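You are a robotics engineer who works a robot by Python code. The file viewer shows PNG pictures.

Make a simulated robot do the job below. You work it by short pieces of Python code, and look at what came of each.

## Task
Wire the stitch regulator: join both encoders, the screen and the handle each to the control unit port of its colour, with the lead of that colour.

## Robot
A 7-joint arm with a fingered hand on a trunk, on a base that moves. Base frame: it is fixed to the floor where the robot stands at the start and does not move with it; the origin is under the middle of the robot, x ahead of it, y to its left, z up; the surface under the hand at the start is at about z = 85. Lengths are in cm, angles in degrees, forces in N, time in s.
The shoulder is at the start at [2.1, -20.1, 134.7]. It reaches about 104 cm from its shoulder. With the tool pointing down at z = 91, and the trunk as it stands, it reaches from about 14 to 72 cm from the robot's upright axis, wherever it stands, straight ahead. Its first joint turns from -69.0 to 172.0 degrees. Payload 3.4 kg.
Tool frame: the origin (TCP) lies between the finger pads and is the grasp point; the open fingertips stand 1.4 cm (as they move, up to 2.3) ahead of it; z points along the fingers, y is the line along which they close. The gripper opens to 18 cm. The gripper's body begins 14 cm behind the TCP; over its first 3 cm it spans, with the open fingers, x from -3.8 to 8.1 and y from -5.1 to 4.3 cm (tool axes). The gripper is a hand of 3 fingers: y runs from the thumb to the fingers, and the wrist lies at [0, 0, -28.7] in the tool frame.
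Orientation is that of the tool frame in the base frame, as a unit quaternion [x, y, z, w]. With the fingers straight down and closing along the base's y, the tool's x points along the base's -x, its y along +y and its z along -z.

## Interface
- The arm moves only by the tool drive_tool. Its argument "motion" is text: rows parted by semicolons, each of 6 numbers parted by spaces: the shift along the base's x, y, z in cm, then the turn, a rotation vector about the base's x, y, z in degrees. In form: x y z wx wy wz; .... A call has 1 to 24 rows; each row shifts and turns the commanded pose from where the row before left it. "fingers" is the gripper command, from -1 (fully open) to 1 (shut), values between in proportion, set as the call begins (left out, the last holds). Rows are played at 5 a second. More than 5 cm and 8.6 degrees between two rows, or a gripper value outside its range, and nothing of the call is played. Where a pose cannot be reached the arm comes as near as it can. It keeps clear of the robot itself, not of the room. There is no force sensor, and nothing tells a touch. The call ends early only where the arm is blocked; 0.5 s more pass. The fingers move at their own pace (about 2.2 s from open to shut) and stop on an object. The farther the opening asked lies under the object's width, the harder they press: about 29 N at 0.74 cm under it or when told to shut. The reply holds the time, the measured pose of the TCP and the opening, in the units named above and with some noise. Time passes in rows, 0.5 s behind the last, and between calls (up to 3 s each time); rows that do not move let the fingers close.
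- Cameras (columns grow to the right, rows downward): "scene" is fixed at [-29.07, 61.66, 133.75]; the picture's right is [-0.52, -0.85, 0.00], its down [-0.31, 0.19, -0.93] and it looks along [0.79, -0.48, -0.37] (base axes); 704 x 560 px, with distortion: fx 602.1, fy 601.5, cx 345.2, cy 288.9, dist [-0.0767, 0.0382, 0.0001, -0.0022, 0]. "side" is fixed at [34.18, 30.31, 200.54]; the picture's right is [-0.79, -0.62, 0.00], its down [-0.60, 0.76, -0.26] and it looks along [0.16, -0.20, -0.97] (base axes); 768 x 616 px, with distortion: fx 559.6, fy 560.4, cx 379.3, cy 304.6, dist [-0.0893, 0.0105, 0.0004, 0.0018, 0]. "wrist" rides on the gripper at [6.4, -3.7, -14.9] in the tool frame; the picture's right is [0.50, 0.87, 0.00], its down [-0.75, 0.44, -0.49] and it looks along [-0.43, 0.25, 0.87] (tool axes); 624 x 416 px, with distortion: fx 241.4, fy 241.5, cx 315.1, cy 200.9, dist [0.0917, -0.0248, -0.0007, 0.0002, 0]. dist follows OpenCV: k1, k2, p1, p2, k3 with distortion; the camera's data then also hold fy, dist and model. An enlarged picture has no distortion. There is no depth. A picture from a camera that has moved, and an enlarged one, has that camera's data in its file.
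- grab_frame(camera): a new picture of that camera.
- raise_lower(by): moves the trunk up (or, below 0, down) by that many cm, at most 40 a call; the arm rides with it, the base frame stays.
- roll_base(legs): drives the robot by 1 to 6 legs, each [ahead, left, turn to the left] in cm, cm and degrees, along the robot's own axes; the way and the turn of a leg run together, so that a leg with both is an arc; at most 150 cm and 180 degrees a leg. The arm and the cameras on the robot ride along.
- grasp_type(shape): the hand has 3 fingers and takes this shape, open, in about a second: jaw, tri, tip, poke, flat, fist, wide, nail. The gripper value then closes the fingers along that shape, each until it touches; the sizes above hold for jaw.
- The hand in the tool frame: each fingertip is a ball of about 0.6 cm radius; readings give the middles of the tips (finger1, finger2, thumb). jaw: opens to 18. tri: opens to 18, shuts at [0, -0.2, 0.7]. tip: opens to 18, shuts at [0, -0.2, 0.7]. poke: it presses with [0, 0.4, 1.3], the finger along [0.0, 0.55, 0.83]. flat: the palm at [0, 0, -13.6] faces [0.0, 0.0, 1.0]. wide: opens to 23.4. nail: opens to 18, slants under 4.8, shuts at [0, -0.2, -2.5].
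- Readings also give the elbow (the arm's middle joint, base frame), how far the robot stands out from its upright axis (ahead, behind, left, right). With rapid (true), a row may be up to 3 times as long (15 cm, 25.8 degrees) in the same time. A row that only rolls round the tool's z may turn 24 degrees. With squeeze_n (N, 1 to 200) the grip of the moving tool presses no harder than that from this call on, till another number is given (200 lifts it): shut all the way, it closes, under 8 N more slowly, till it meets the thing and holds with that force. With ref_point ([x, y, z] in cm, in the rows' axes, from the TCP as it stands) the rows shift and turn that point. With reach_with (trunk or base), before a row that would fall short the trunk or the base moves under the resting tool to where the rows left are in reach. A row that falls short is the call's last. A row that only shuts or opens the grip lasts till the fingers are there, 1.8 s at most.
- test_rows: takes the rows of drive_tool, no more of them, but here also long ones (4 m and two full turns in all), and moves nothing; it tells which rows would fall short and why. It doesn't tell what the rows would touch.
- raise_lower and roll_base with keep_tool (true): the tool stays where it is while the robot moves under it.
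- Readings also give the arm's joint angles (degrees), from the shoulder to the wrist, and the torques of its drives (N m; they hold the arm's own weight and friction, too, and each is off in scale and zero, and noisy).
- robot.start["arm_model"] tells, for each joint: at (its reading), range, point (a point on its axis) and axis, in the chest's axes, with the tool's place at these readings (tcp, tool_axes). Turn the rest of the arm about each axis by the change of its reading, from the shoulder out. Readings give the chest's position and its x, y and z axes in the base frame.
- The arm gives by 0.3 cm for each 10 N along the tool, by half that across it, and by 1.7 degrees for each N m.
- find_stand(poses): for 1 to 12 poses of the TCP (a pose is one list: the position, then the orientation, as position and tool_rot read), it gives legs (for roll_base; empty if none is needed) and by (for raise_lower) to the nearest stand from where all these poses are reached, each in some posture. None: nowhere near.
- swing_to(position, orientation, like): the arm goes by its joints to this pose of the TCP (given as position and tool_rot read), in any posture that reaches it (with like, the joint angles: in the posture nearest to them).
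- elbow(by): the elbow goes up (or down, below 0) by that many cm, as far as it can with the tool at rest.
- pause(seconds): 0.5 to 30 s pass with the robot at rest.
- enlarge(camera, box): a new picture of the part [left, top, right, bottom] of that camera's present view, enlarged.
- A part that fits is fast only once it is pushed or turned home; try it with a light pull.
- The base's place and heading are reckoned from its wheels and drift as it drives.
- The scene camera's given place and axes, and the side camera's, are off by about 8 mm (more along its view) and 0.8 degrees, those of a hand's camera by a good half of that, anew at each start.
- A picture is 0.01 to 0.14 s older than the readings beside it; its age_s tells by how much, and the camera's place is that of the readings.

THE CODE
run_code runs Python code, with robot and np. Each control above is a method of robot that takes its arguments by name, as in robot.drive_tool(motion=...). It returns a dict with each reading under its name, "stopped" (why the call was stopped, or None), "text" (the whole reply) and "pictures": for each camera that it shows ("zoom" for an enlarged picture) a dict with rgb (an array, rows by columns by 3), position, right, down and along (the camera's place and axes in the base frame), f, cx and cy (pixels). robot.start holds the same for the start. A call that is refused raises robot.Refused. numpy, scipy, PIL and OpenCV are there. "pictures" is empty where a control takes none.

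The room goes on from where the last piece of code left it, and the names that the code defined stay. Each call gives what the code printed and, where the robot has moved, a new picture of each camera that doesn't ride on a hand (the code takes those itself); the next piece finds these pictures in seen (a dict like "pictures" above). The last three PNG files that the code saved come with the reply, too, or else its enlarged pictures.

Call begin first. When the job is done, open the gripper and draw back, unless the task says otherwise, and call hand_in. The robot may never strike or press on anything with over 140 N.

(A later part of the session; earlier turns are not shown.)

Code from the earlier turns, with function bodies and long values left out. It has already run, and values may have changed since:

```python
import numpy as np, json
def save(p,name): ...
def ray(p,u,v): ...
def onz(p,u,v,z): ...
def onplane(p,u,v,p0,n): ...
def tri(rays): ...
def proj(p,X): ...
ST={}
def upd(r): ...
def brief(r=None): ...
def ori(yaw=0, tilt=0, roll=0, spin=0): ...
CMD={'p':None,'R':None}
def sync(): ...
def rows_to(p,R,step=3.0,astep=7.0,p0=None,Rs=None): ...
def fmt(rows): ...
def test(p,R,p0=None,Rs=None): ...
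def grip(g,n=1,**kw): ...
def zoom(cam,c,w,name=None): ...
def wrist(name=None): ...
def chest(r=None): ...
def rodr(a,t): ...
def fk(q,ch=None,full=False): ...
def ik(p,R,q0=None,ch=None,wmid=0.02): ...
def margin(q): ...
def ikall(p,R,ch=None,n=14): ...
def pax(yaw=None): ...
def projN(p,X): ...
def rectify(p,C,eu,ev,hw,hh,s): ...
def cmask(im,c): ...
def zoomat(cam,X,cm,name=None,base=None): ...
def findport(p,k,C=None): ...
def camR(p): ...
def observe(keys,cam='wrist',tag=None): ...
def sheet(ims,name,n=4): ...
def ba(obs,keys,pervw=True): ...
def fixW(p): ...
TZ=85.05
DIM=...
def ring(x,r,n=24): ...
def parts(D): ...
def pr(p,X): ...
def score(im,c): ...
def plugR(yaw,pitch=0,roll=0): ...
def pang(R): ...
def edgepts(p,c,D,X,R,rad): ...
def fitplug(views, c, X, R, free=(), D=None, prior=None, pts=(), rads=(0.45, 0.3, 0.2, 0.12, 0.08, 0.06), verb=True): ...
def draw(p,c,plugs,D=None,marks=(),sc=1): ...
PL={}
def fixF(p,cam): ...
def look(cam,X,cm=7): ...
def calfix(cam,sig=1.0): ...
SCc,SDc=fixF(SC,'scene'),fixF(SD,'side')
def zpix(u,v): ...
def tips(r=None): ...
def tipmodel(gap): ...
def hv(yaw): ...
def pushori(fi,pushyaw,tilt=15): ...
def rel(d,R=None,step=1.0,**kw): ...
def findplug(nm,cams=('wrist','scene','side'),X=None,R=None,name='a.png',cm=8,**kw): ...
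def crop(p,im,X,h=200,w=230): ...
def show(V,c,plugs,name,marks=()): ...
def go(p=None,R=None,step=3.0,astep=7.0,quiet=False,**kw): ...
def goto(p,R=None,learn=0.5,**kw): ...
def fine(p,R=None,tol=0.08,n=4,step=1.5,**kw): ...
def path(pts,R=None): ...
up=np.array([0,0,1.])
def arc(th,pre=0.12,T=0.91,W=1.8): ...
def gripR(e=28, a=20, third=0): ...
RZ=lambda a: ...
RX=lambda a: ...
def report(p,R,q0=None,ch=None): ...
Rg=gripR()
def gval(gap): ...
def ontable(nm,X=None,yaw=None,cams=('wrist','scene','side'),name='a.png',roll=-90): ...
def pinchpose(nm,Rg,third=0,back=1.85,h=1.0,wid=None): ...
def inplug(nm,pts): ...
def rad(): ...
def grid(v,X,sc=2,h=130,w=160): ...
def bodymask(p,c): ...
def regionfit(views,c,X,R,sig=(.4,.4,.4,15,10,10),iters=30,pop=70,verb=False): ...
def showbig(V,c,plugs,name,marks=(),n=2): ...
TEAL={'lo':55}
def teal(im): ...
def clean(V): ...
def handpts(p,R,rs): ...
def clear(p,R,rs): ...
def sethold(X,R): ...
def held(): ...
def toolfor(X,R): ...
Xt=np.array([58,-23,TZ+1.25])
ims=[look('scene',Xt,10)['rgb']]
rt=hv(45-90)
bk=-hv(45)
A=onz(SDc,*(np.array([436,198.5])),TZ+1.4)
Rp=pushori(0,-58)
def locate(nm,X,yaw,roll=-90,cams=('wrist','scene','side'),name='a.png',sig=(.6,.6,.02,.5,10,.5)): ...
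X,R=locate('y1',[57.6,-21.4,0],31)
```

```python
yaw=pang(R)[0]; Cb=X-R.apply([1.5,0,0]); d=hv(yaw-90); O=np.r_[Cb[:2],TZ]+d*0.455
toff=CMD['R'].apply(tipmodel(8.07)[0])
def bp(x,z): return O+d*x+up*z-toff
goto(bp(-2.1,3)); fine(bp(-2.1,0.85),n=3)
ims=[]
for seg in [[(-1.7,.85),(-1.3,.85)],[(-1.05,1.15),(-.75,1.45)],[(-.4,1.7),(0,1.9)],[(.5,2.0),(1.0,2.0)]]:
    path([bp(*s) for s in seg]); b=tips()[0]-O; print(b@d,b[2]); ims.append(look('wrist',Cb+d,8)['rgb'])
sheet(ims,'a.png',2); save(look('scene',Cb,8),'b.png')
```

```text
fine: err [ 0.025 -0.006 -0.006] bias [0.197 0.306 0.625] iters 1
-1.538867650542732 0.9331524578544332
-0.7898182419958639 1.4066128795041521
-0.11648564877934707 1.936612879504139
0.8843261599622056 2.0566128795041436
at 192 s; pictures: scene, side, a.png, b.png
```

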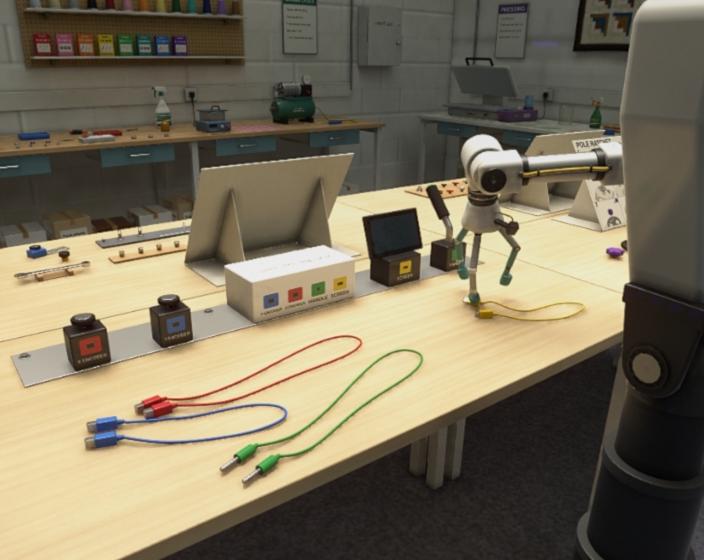

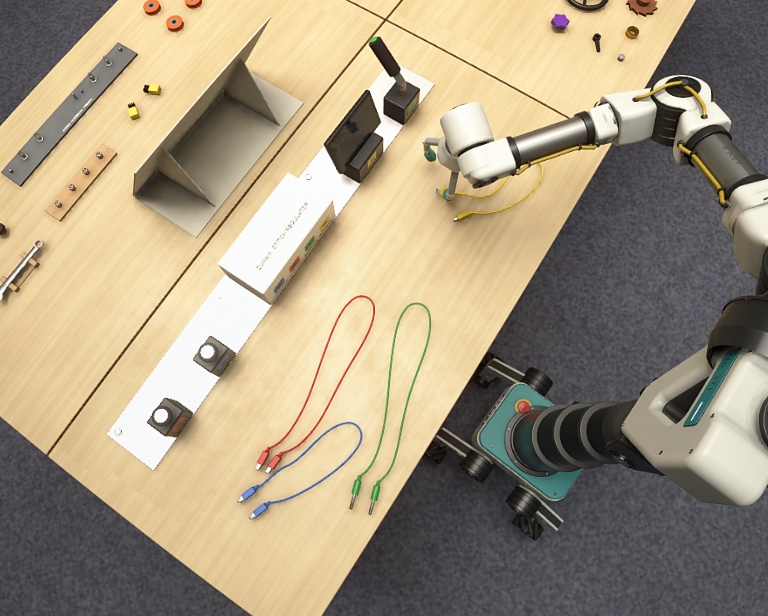

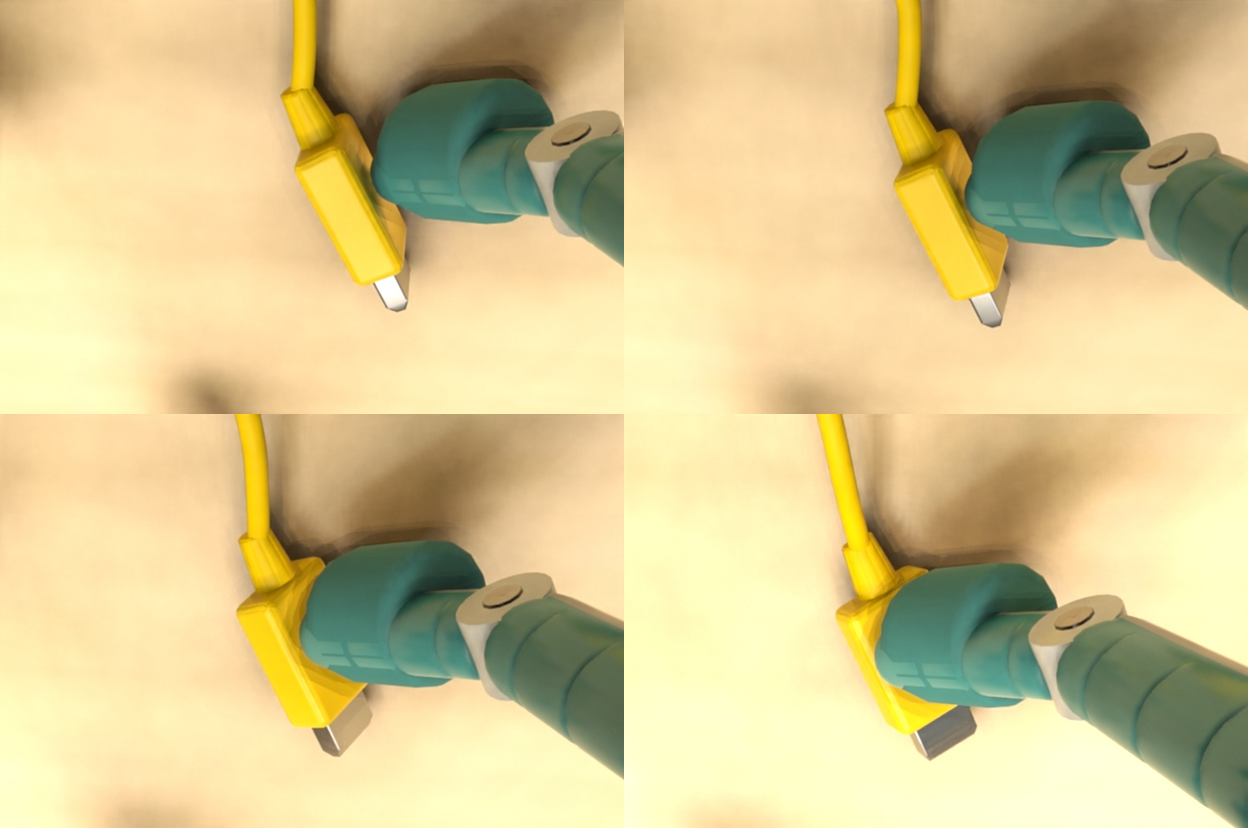

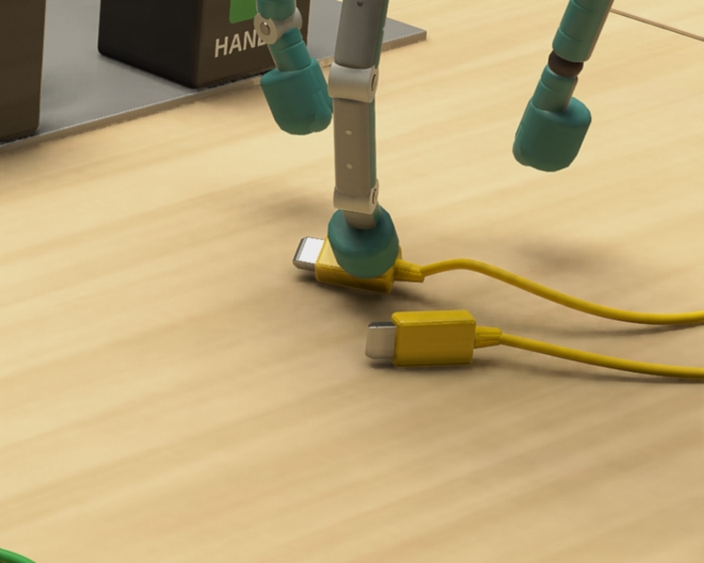

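```python
def refit(nm,X,R,cams=('wrist','scene','side'),sig=(.4,.4,.3,15,8,8),name='a.png',cm=7,big=False,prior=(.3,.3,.3,8,5,5)):
    c=nm[0]; X=np.array(X,float); TEAL['lo']=74 if c=='g' else 55
    V=[look(k,X-R.apply([1.0,0,0]),cm) for k in cams]; V=[v for v in V if v is not None]; ST['V']=V
    X,R=regionfit(V,c,X,R,sig,iters=20,pop=60)
    X,R,_=fitplug(V,c,X,R,prior=prior,rads=(.15,.12,.08,.06)); PL[nm]=(X,R)
    if name: (showbig if big else show)(V,c,[(X,R)],name)
    return X,R
X1,R1=refit('y1',X+d*1.5,plugR(28,0,-35),name=None); print(inplug('y1',tips()[0]))
ims=[]
for seg in [[(1.2,1.8),(1.4,1.5)],[(1.4,1.8),(1.4,2.1)],[(1.4,3),(1.4,4)]]:
    path([bp(*s) for s in seg]); b=tips()[0]-O; print(b@d,b[2]); ims.append(look('wrist',Cb+d,8)['rgb'])
upd(robot.pause(seconds=2)); ims.append(look('wrist',Cb+d,8)['rgb'])
sheet(ims,'a.png',2); save(look('scene',Cb,8),'b.png')
```

```text
X [ 58.501 -23.582  85.944] ypr [ 31.417   0.714 -57.486] {} n [50, 60, 31] rms 0.021 sd [0.02  0.023 0.032 2.745 0.74  0.444]
[-1.884 -0.727  1.066]
1.3050408401179938 1.7966128795041527
1.2678853105732242 2.0613136033696975
1.265713524271752 3.9313701346582803
at 196 s; pictures: scene, side, a.png, b.png
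```

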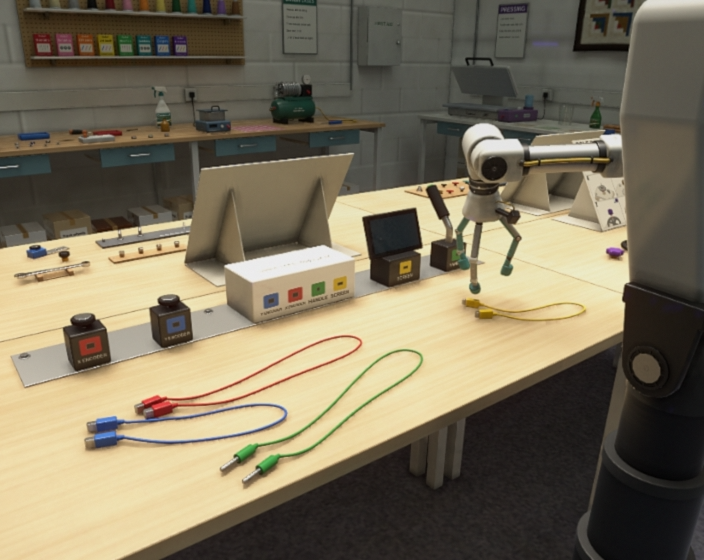

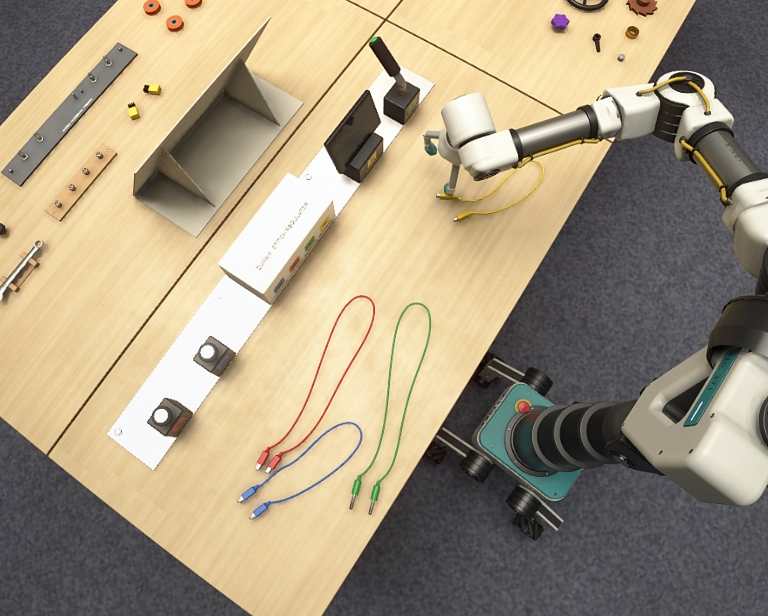

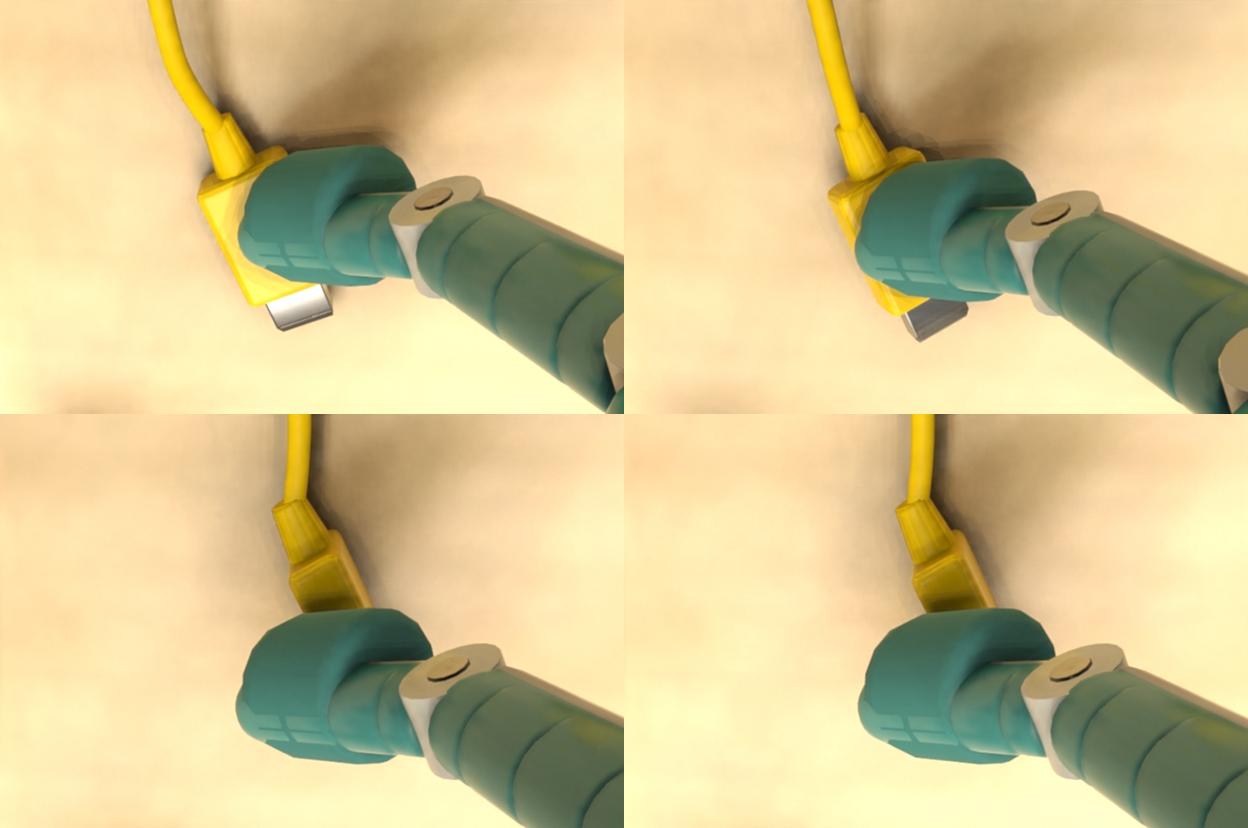

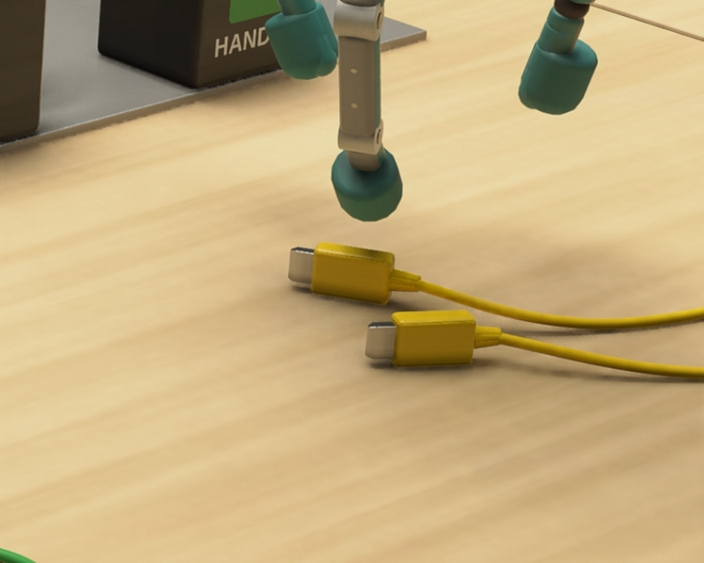

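```python
rel([0,0,3]); grip(gval(3.0),3)
Rp=RZ(35)*Rg; print(test([56,-24,93],Rp)[:200])
goto([56,-24,94],Rp); goto([56,-24,91]); brief()
X,R=locate('y1',[57.8,-22.6,0],35)
```

```text
gap 3.03 tips [[1.95, 1.08, 0.65], [-1.84, 0.95, 0.7], [-0.03, -2.06, 0.67]] pos [59.26, -28.15, 93.91]
every row is in reach
fingertips at the last pose, as now bent (base frame): [[57.4, -24.0, 94.1], [56.4, -26.1, 91.2], [55.5, -22.6, 91.2]]
t 203.8 pos [55.99, -24.01, 91.19] rot [0.792, 0.329, 0.51, 0.066] gap 3.07 tips [[1.95, 1.08, 0.65], [-1.84, 0.95, 0.7], [-0.03, -2.06, 0.67]] J [-10.5, 47.8, -28.0, 118.3, -11.0, -30.9, 112.4] stopped None
X [ 57.798 -22.668  85.888] ypr [ 33.566  -0.636 -89.489] {} n [44, 83, 22] rms 0.019 sd [0.016 0.019 0.023 0.983 0.66  0.606]
at 204 s; pictures: scene, side, a.png
```

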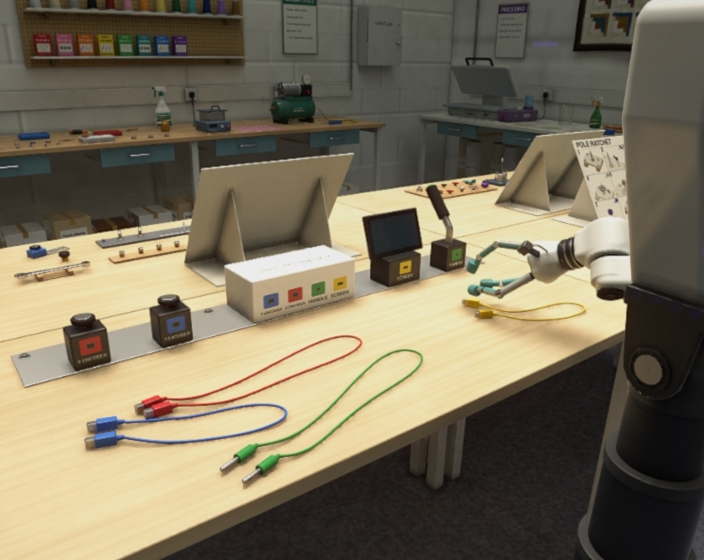

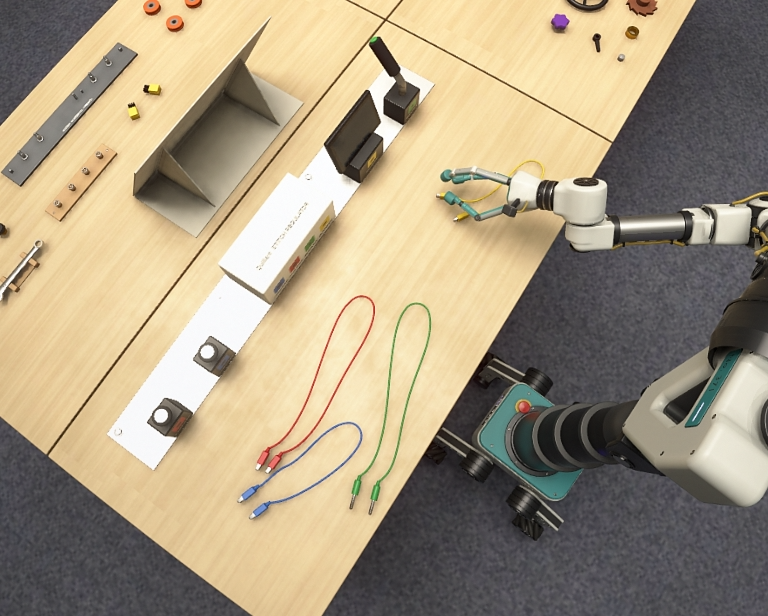

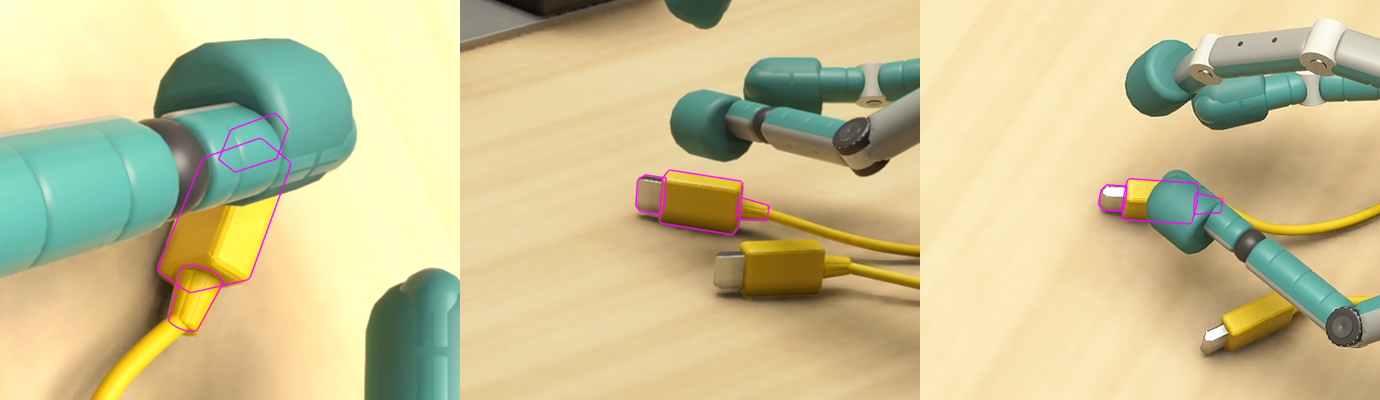

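```python
goto([53,-23,93],RZ(50)*Rg); goto([51,-23,91],RZ(65)*Rg); brief()
X,R=locate('y2',[51.2,-20.4,0],66)
P,Rt,gap=pinchpose('y2',Rg,h=1.3,back=1.8); print(P,gap,clear(P,Rt,2.1))
fine(P+[0,0,2],Rt,n=2); goto(P+[0,0,.6],step=.5); fine(P,n=3); print(inplug('y2',tips())); brief()
V=[look(k,X-R.apply([1,0,0]),7) for k in('wrist','scene','side')]; show(V,'y',[(X,R)],'b.png',marks=tips())
```

```text
t 206.1 pos [51.07, -22.89, 90.94] rot [0.68, 0.522, 0.511, -0.067] gap 3.07 tips [[1.95, 1.08, 0.65], [-1.84, 0.95, 0.7], [-0.03, -2.06, 0.67]] J [1.2, 72.3, -47.0, 112.1, 4.0, 4.5, 104.7] stopped None
X [ 51.434 -20.464  85.915] ypr [ 65.112   0.389 -87.652] {} n [28, 69, 38] rms 0.016 sd [0.016 0.015 0.02  0.795 0.608 0.607]
[ 50.455 -22.319  87.251] 1.392915127813631 balls [3.13 0.35 0.35] knuckles [10.66  1.92  1.92] cam 10.2 wrist 7.7
fine: err [-0.035  0.109  0.059] bias [0.216 0.247 0.501] iters 1
fine: err [ 0.045  0.019 -0.031] bias [0.159 0.249 0.642] iters 1
[[-0.499 -2.983 -0.321]
 [-2.565 -0.068 -1.592]
 [-1.37  -0.     1.71 ]]
t 209.5 pos [50.5, -22.3, 87.22] rot [0.679, 0.523, 0.509, -0.069] gap 3.07 tips [[1.95, 1.08, 0.65], [-1.84, 0.95, 0.7], [-0.03, -2.06, 0.67]] J [0.1, 67.9, -47.5, 108.2, 3.3, 5.4, 101.7] stopped None
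at 209 s; pictures: scene, side, a.png, b.png
```

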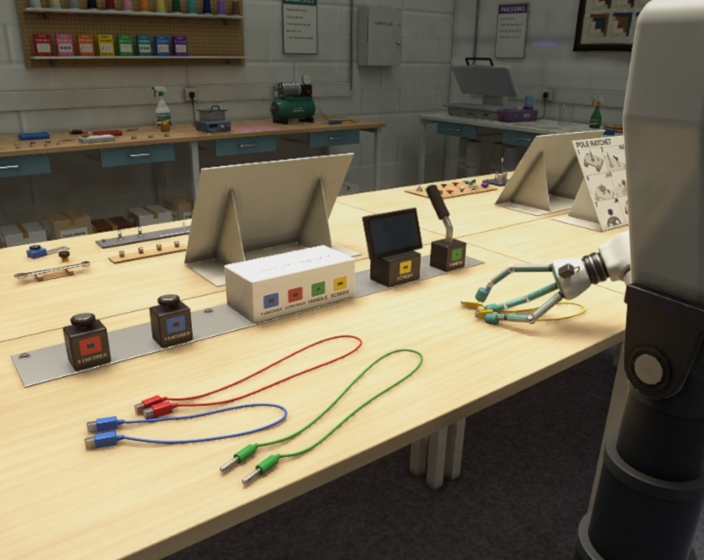

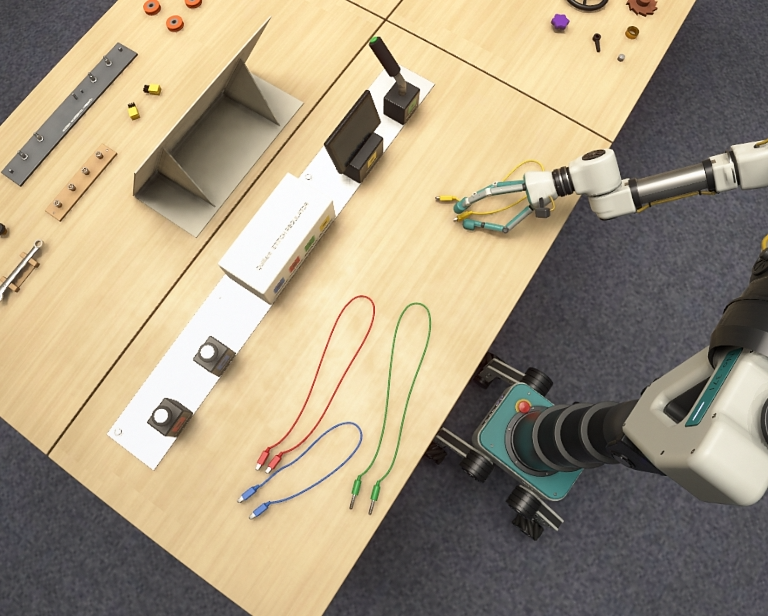

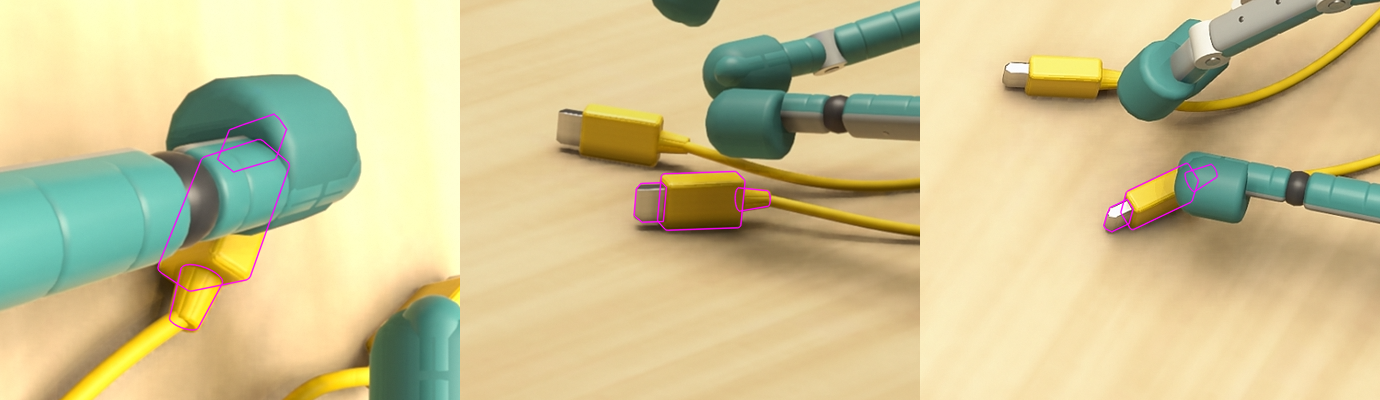

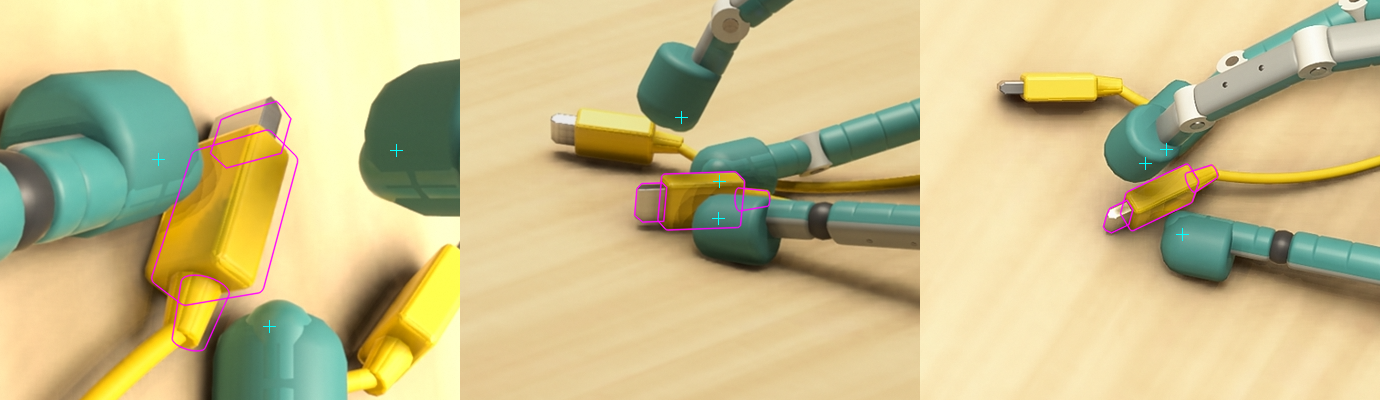

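```python
def wristfix(nm,sig=(.3,.3,.3),rot=0.7):
    X,R=PL[nm]; v=look('wrist',X-R.apply([1,0,0]),7); c=nm[0]
    Xw,Rw=regionfit([v],c,X,R,sig=(*sig,rot,rot,rot),iters=10,pop=48)
    ax=v['along']; Xw=Xw-ax*((Xw-X)@ax)
    Xw,Rw,_=fitplug([v],c,Xw,R,prior=[.1,.1,.1,rot,rot,rot],rads=(.15,.12,.08,.06)); ST['V']=[v]
    return Xw,Rw
Xw,Rw=wristfix('y2'); print(Xw-X)
fine(P+(Xw-X),n=2); print(Rw.inv().apply(tips()-Xw))
ims=[zoom('wrist',(315,200),104)['rgb']]; sv=[look('side',X,7)]
grip(gval(1.9),2); ims.append(zoom('wrist',(315,200),104)['rgb'])
grip(1.0,6,squeeze_n=6); print(rad(),ST['r']['t']); ims.append(zoom('wrist',(315,200),104)['rgb']); sv.append(look('side',X,7))
upd(robot.pause(seconds=3)); print(rad(),ST['r']['t']); ims.append(zoom('wrist',(315,200),104)['rgb']); sv.append(look('side',X,7))
sheet(ims,'a.png',2); sheet([crop(v,draw(v,'y',[(X,R)]),X) for v in sv],'b.png',3)
```

```text
X [ 51.288 -20.397  85.831] ypr [ 65.317  -0.283 -88.157] {} n [63] rms 0.013 sd [0.088 0.042 0.077 1.283 0.918 1.144]
[-0.146  0.066 -0.085]
fine: err [ 0.041 -0.108  0.084] bias [0.152 0.347 0.559] iters 1
[[-0.655 -3.092 -0.389]
 [-2.686 -0.14  -1.631]
 [-1.479 -0.114  1.668]]
gap 1.71 tips [[1.49, 0.86, 0.78], [-1.5, 0.79, 0.79], [-0.01, -1.69, 0.84]] pos [50.36, -22.35, 87.25]
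gap 0.9 tips [[0.37, 0.23, 0.65], [-0.93, 0.61, 0.68], [-0.02, -1.02, 0.62]] pos [50.35, -22.35, 87.25]
[0.436 1.112 1.02 ] 213.6
[0.397 1.168 1.09 ] 216.6
at 217 s; pictures: scene, side, a.png, b.png
```

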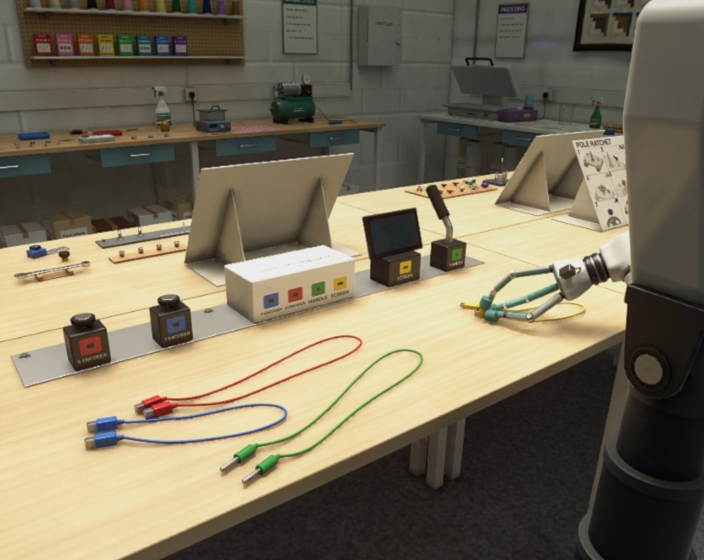

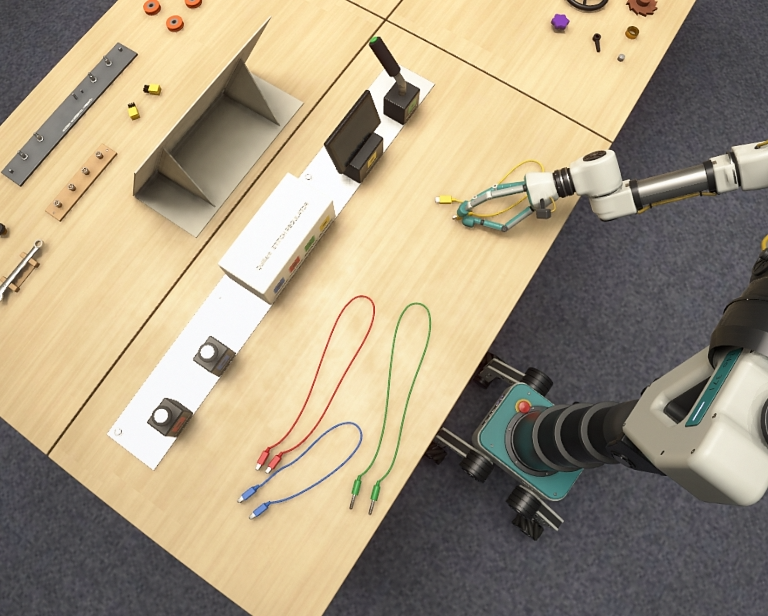

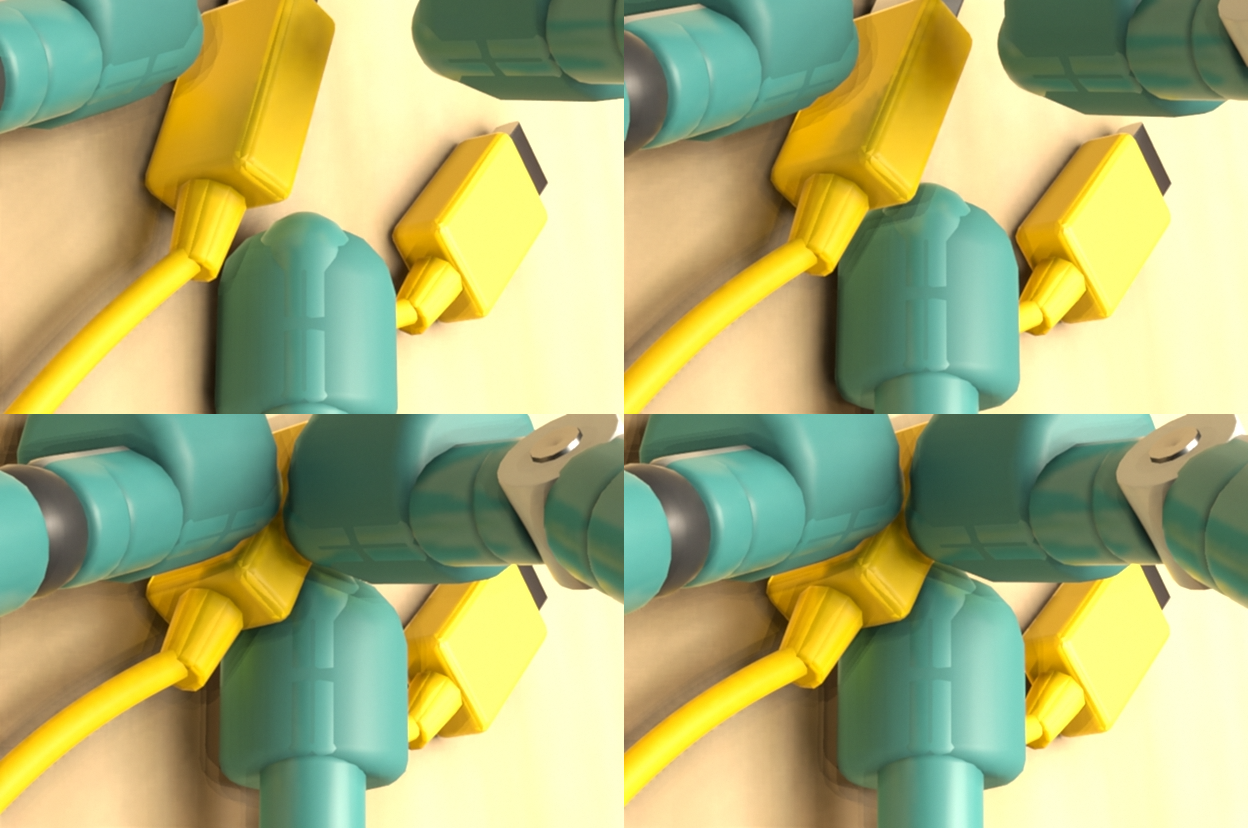

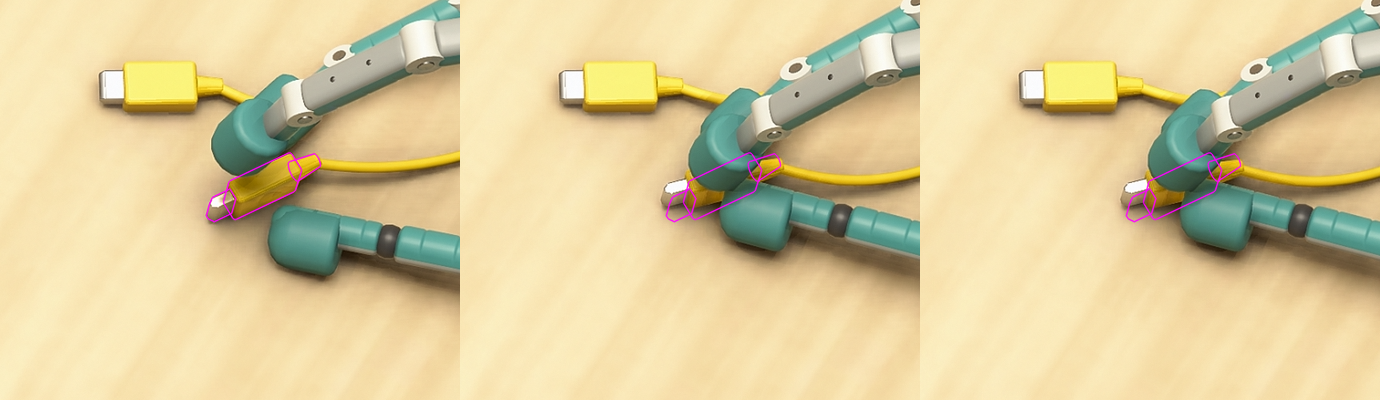

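```python
ims=[]
for dz in [1.0,1.5]:
    rel([0,0,dz],step=.5); upd(robot.pause(seconds=1)); ims.append(look('scene',[54,-23,86],10)['rgb']); ims.append(look('side',[54,-23,86],10)['rgb'][:563,:704]); print(rad())
sheet(ims,'a.png',2)
```

```text
[0.397 1.168 1.09 ]
[0.336 1.168 1.09 ]
at 220 s; pictures: scene, side, a.png
```

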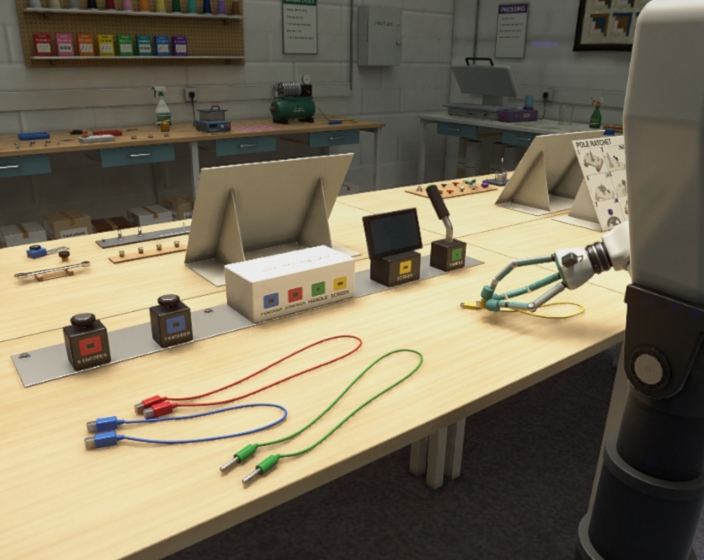

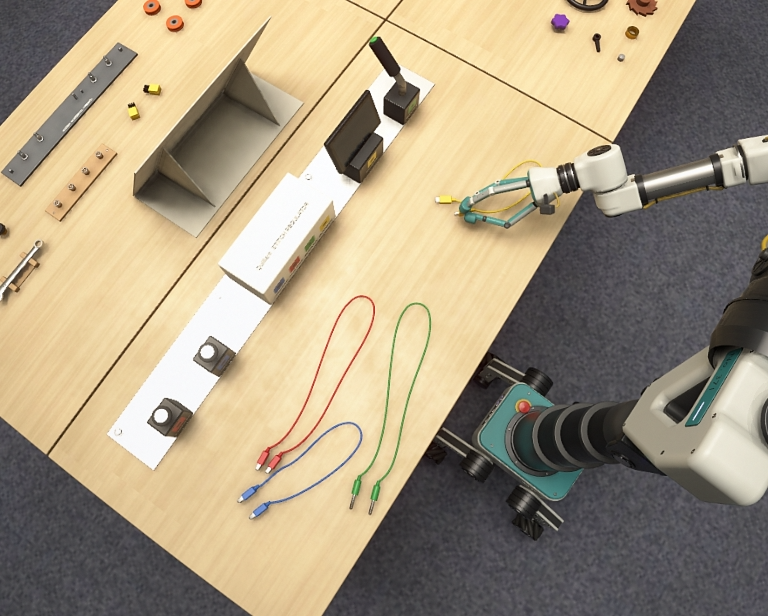

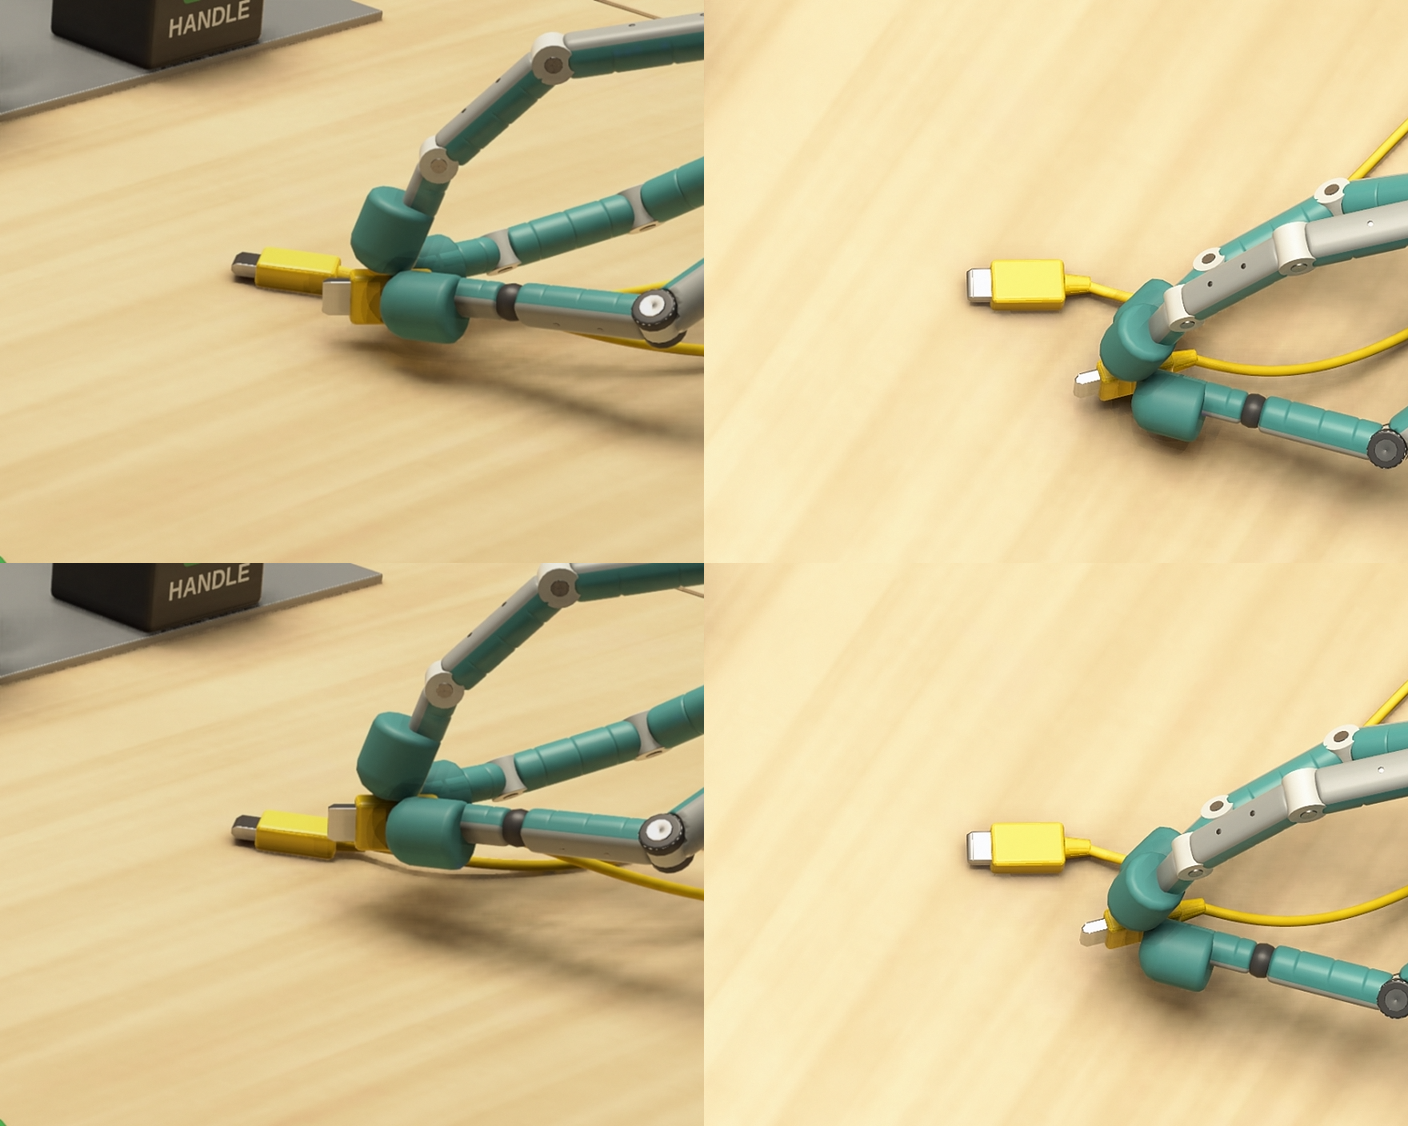

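```python
X1,R1=refit('y1',[57.3,-21.2,85.7],plugR(37,0,20),cams=('scene','side'),sig=(.5,.5,.2,15,8,8),name='b.png')
z0=ST['p'][2]
goto(ST['p']+[-2.0,5.5,0],RZ(75)*Rg,step=1.2); goto(ST['p']+[0,0,-2.35],step=.6,learn=0); print(clear(ST['p'],ST['R'],rad()))
grip(gval(3.0),3,squeeze_n=200); rel([0,0,1.5],step=.5); rel([0,0,4])
sheet([look('scene',[54,-20,86],12)['rgb'],look('side',[54,-20,86],12)['rgb']],'a.png')
```

```text
X [ 57.505 -21.942  85.509] ypr [38.044  0.016  0.204] {} n [63, 71] rms 0.020 sd [0.016 0.021 0.02  0.761 0.641 0.733]
balls [1.61 0.74 0.75] knuckles [9.55 1.93 1.97] cam 10.2 wrist 7.6
gap 3.1 tips [[1.73, 1.08, 0.73], [-1.87, 1.1, 0.72], [-0.03, -2.09, 0.69]] pos [48.09, -16.52, 87.23]
at 227 s; pictures: scene, side, b.png, a.png
```

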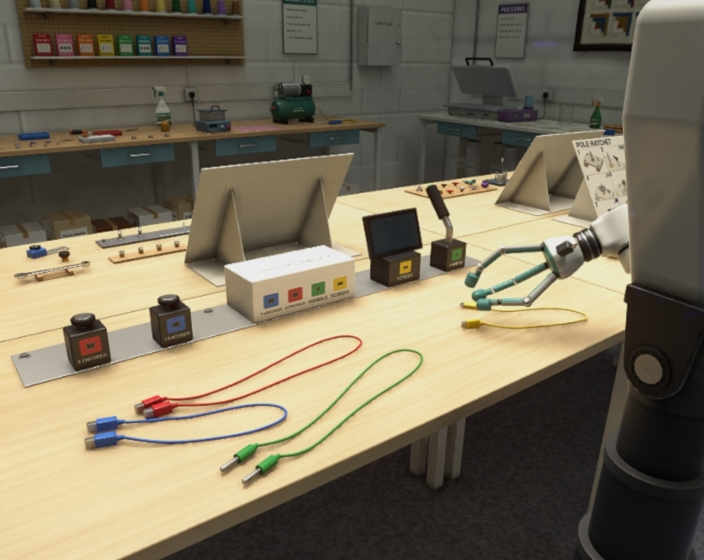

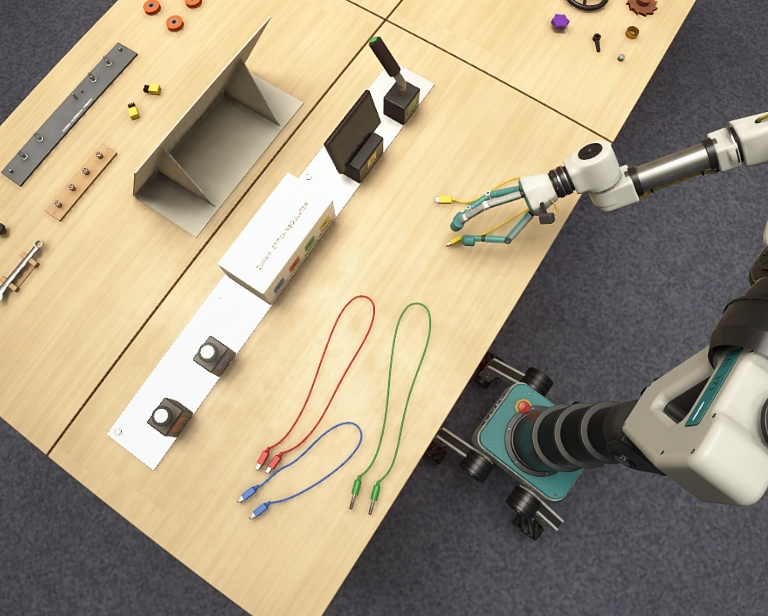

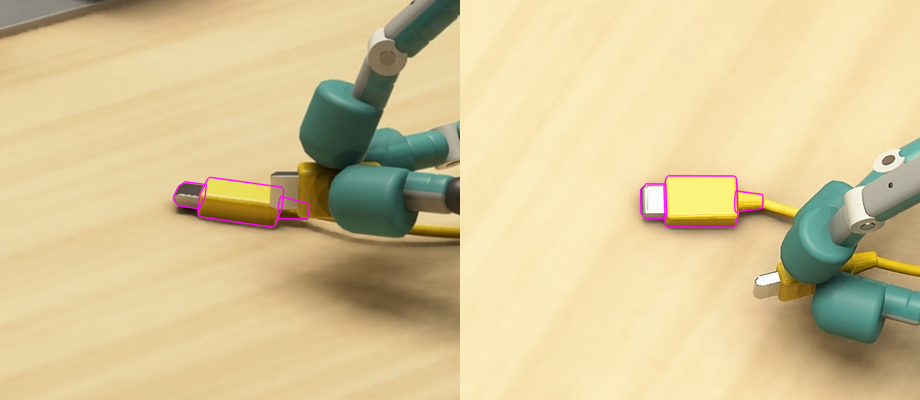

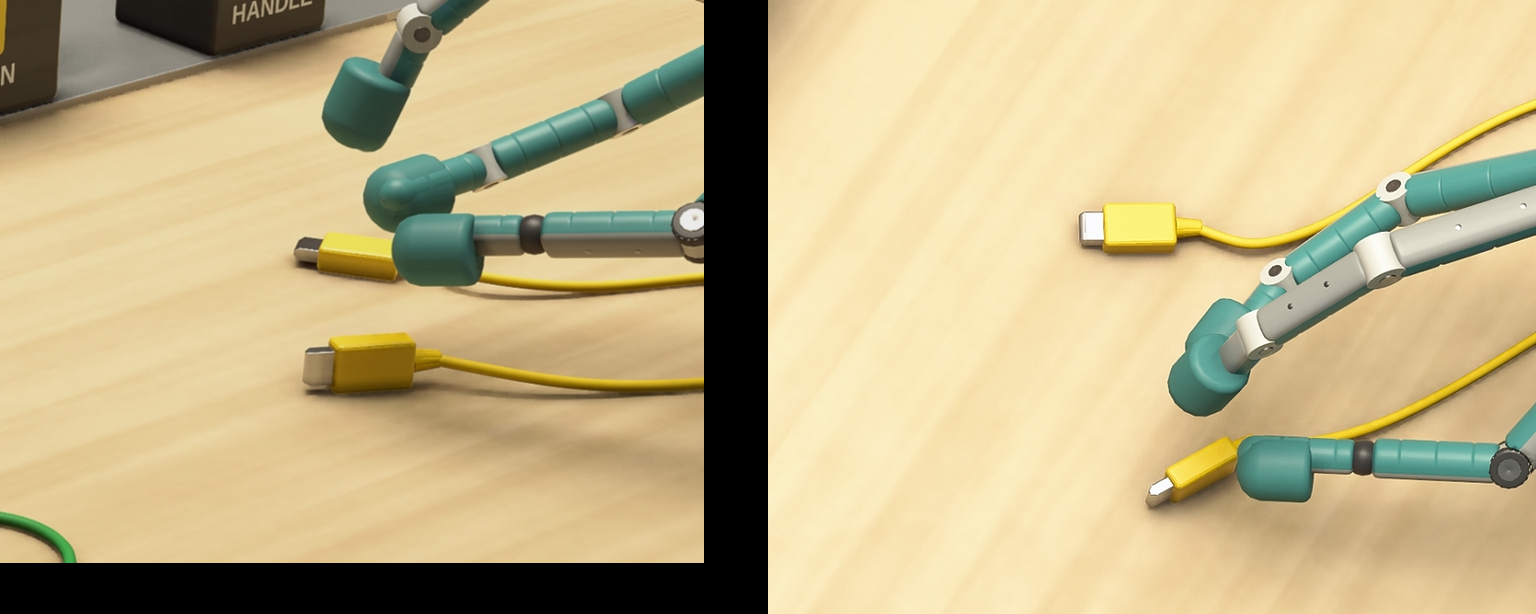

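```python
Rw_=gripR(30,0,0)
grip(gval(3.3),3)
goto([56,-23.5,93],RZ(38)*Rw_); goto([55.5,-23.5,90]); brief()
X,R=locate('y1',[57.5,-21.94,0],38,roll=0)
P,Rt,gap=pinchpose('y1',Rw_,h=0.6,back=1.9,wid=1.8); print(P,gap,clear(P,Rt,2.25))
fine(P+[0,0,1.4],Rt,n=2); Xw,Rw=wristfix('y1'); print(Xw-X); show(ST['V'],'y',[(Xw,Rw)],'b.png',marks=tips()); print(Rw.inv().apply(tips()-Xw))
```

```text
gap 3.45 tips [[2.03, 1.14, 0.7], [-2.03, 1.06, 0.72], [0.03, -2.32, 0.73]] pos [48.11, -16.65, 92.53]
t 230.1 pos [55.59, -23.51, 89.91] rot [0.718, 0.484, 0.499, -0.037] gap 3.44 tips [[2.03, 1.14, 0.7], [-2.03, 1.06, 0.72], [0.03, -2.32, 0.73]] J [9.3, 68.2, -52.0, 109.2, 0.4, -3.4, 112.4] stopped None
X [ 57.486 -21.918  85.516] ypr [38.647  0.129  0.208] {} n [52, 71, 48] rms 0.016 sd [0.015 0.014 0.017 0.73  0.545 0.498]
[ 55.867 -23.213  86.75 ] 2.264279448242587 balls [ 2.7  -0.22 -0.22] knuckles [10.36  1.69  1.69] cam 10.1 wrist 8.1
fine: err [-0.077  0.053 -0.15 ] bias [0.164 0.249 0.629] iters 1
X [ 57.5   -21.902  85.586] ypr [39.28   1.157  0.254] {} n [64] rms 0.011 sd [0.099 0.025 0.085 1.154 1.444 0.724]
[0.014 0.016 0.071]
[[-0.266  0.125  4.085]
 [-2.113 -1.812  1.03 ]
 [-2.011  2.144  1.109]]
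at 231 s; pictures: scene, side, a.png, b.png
```

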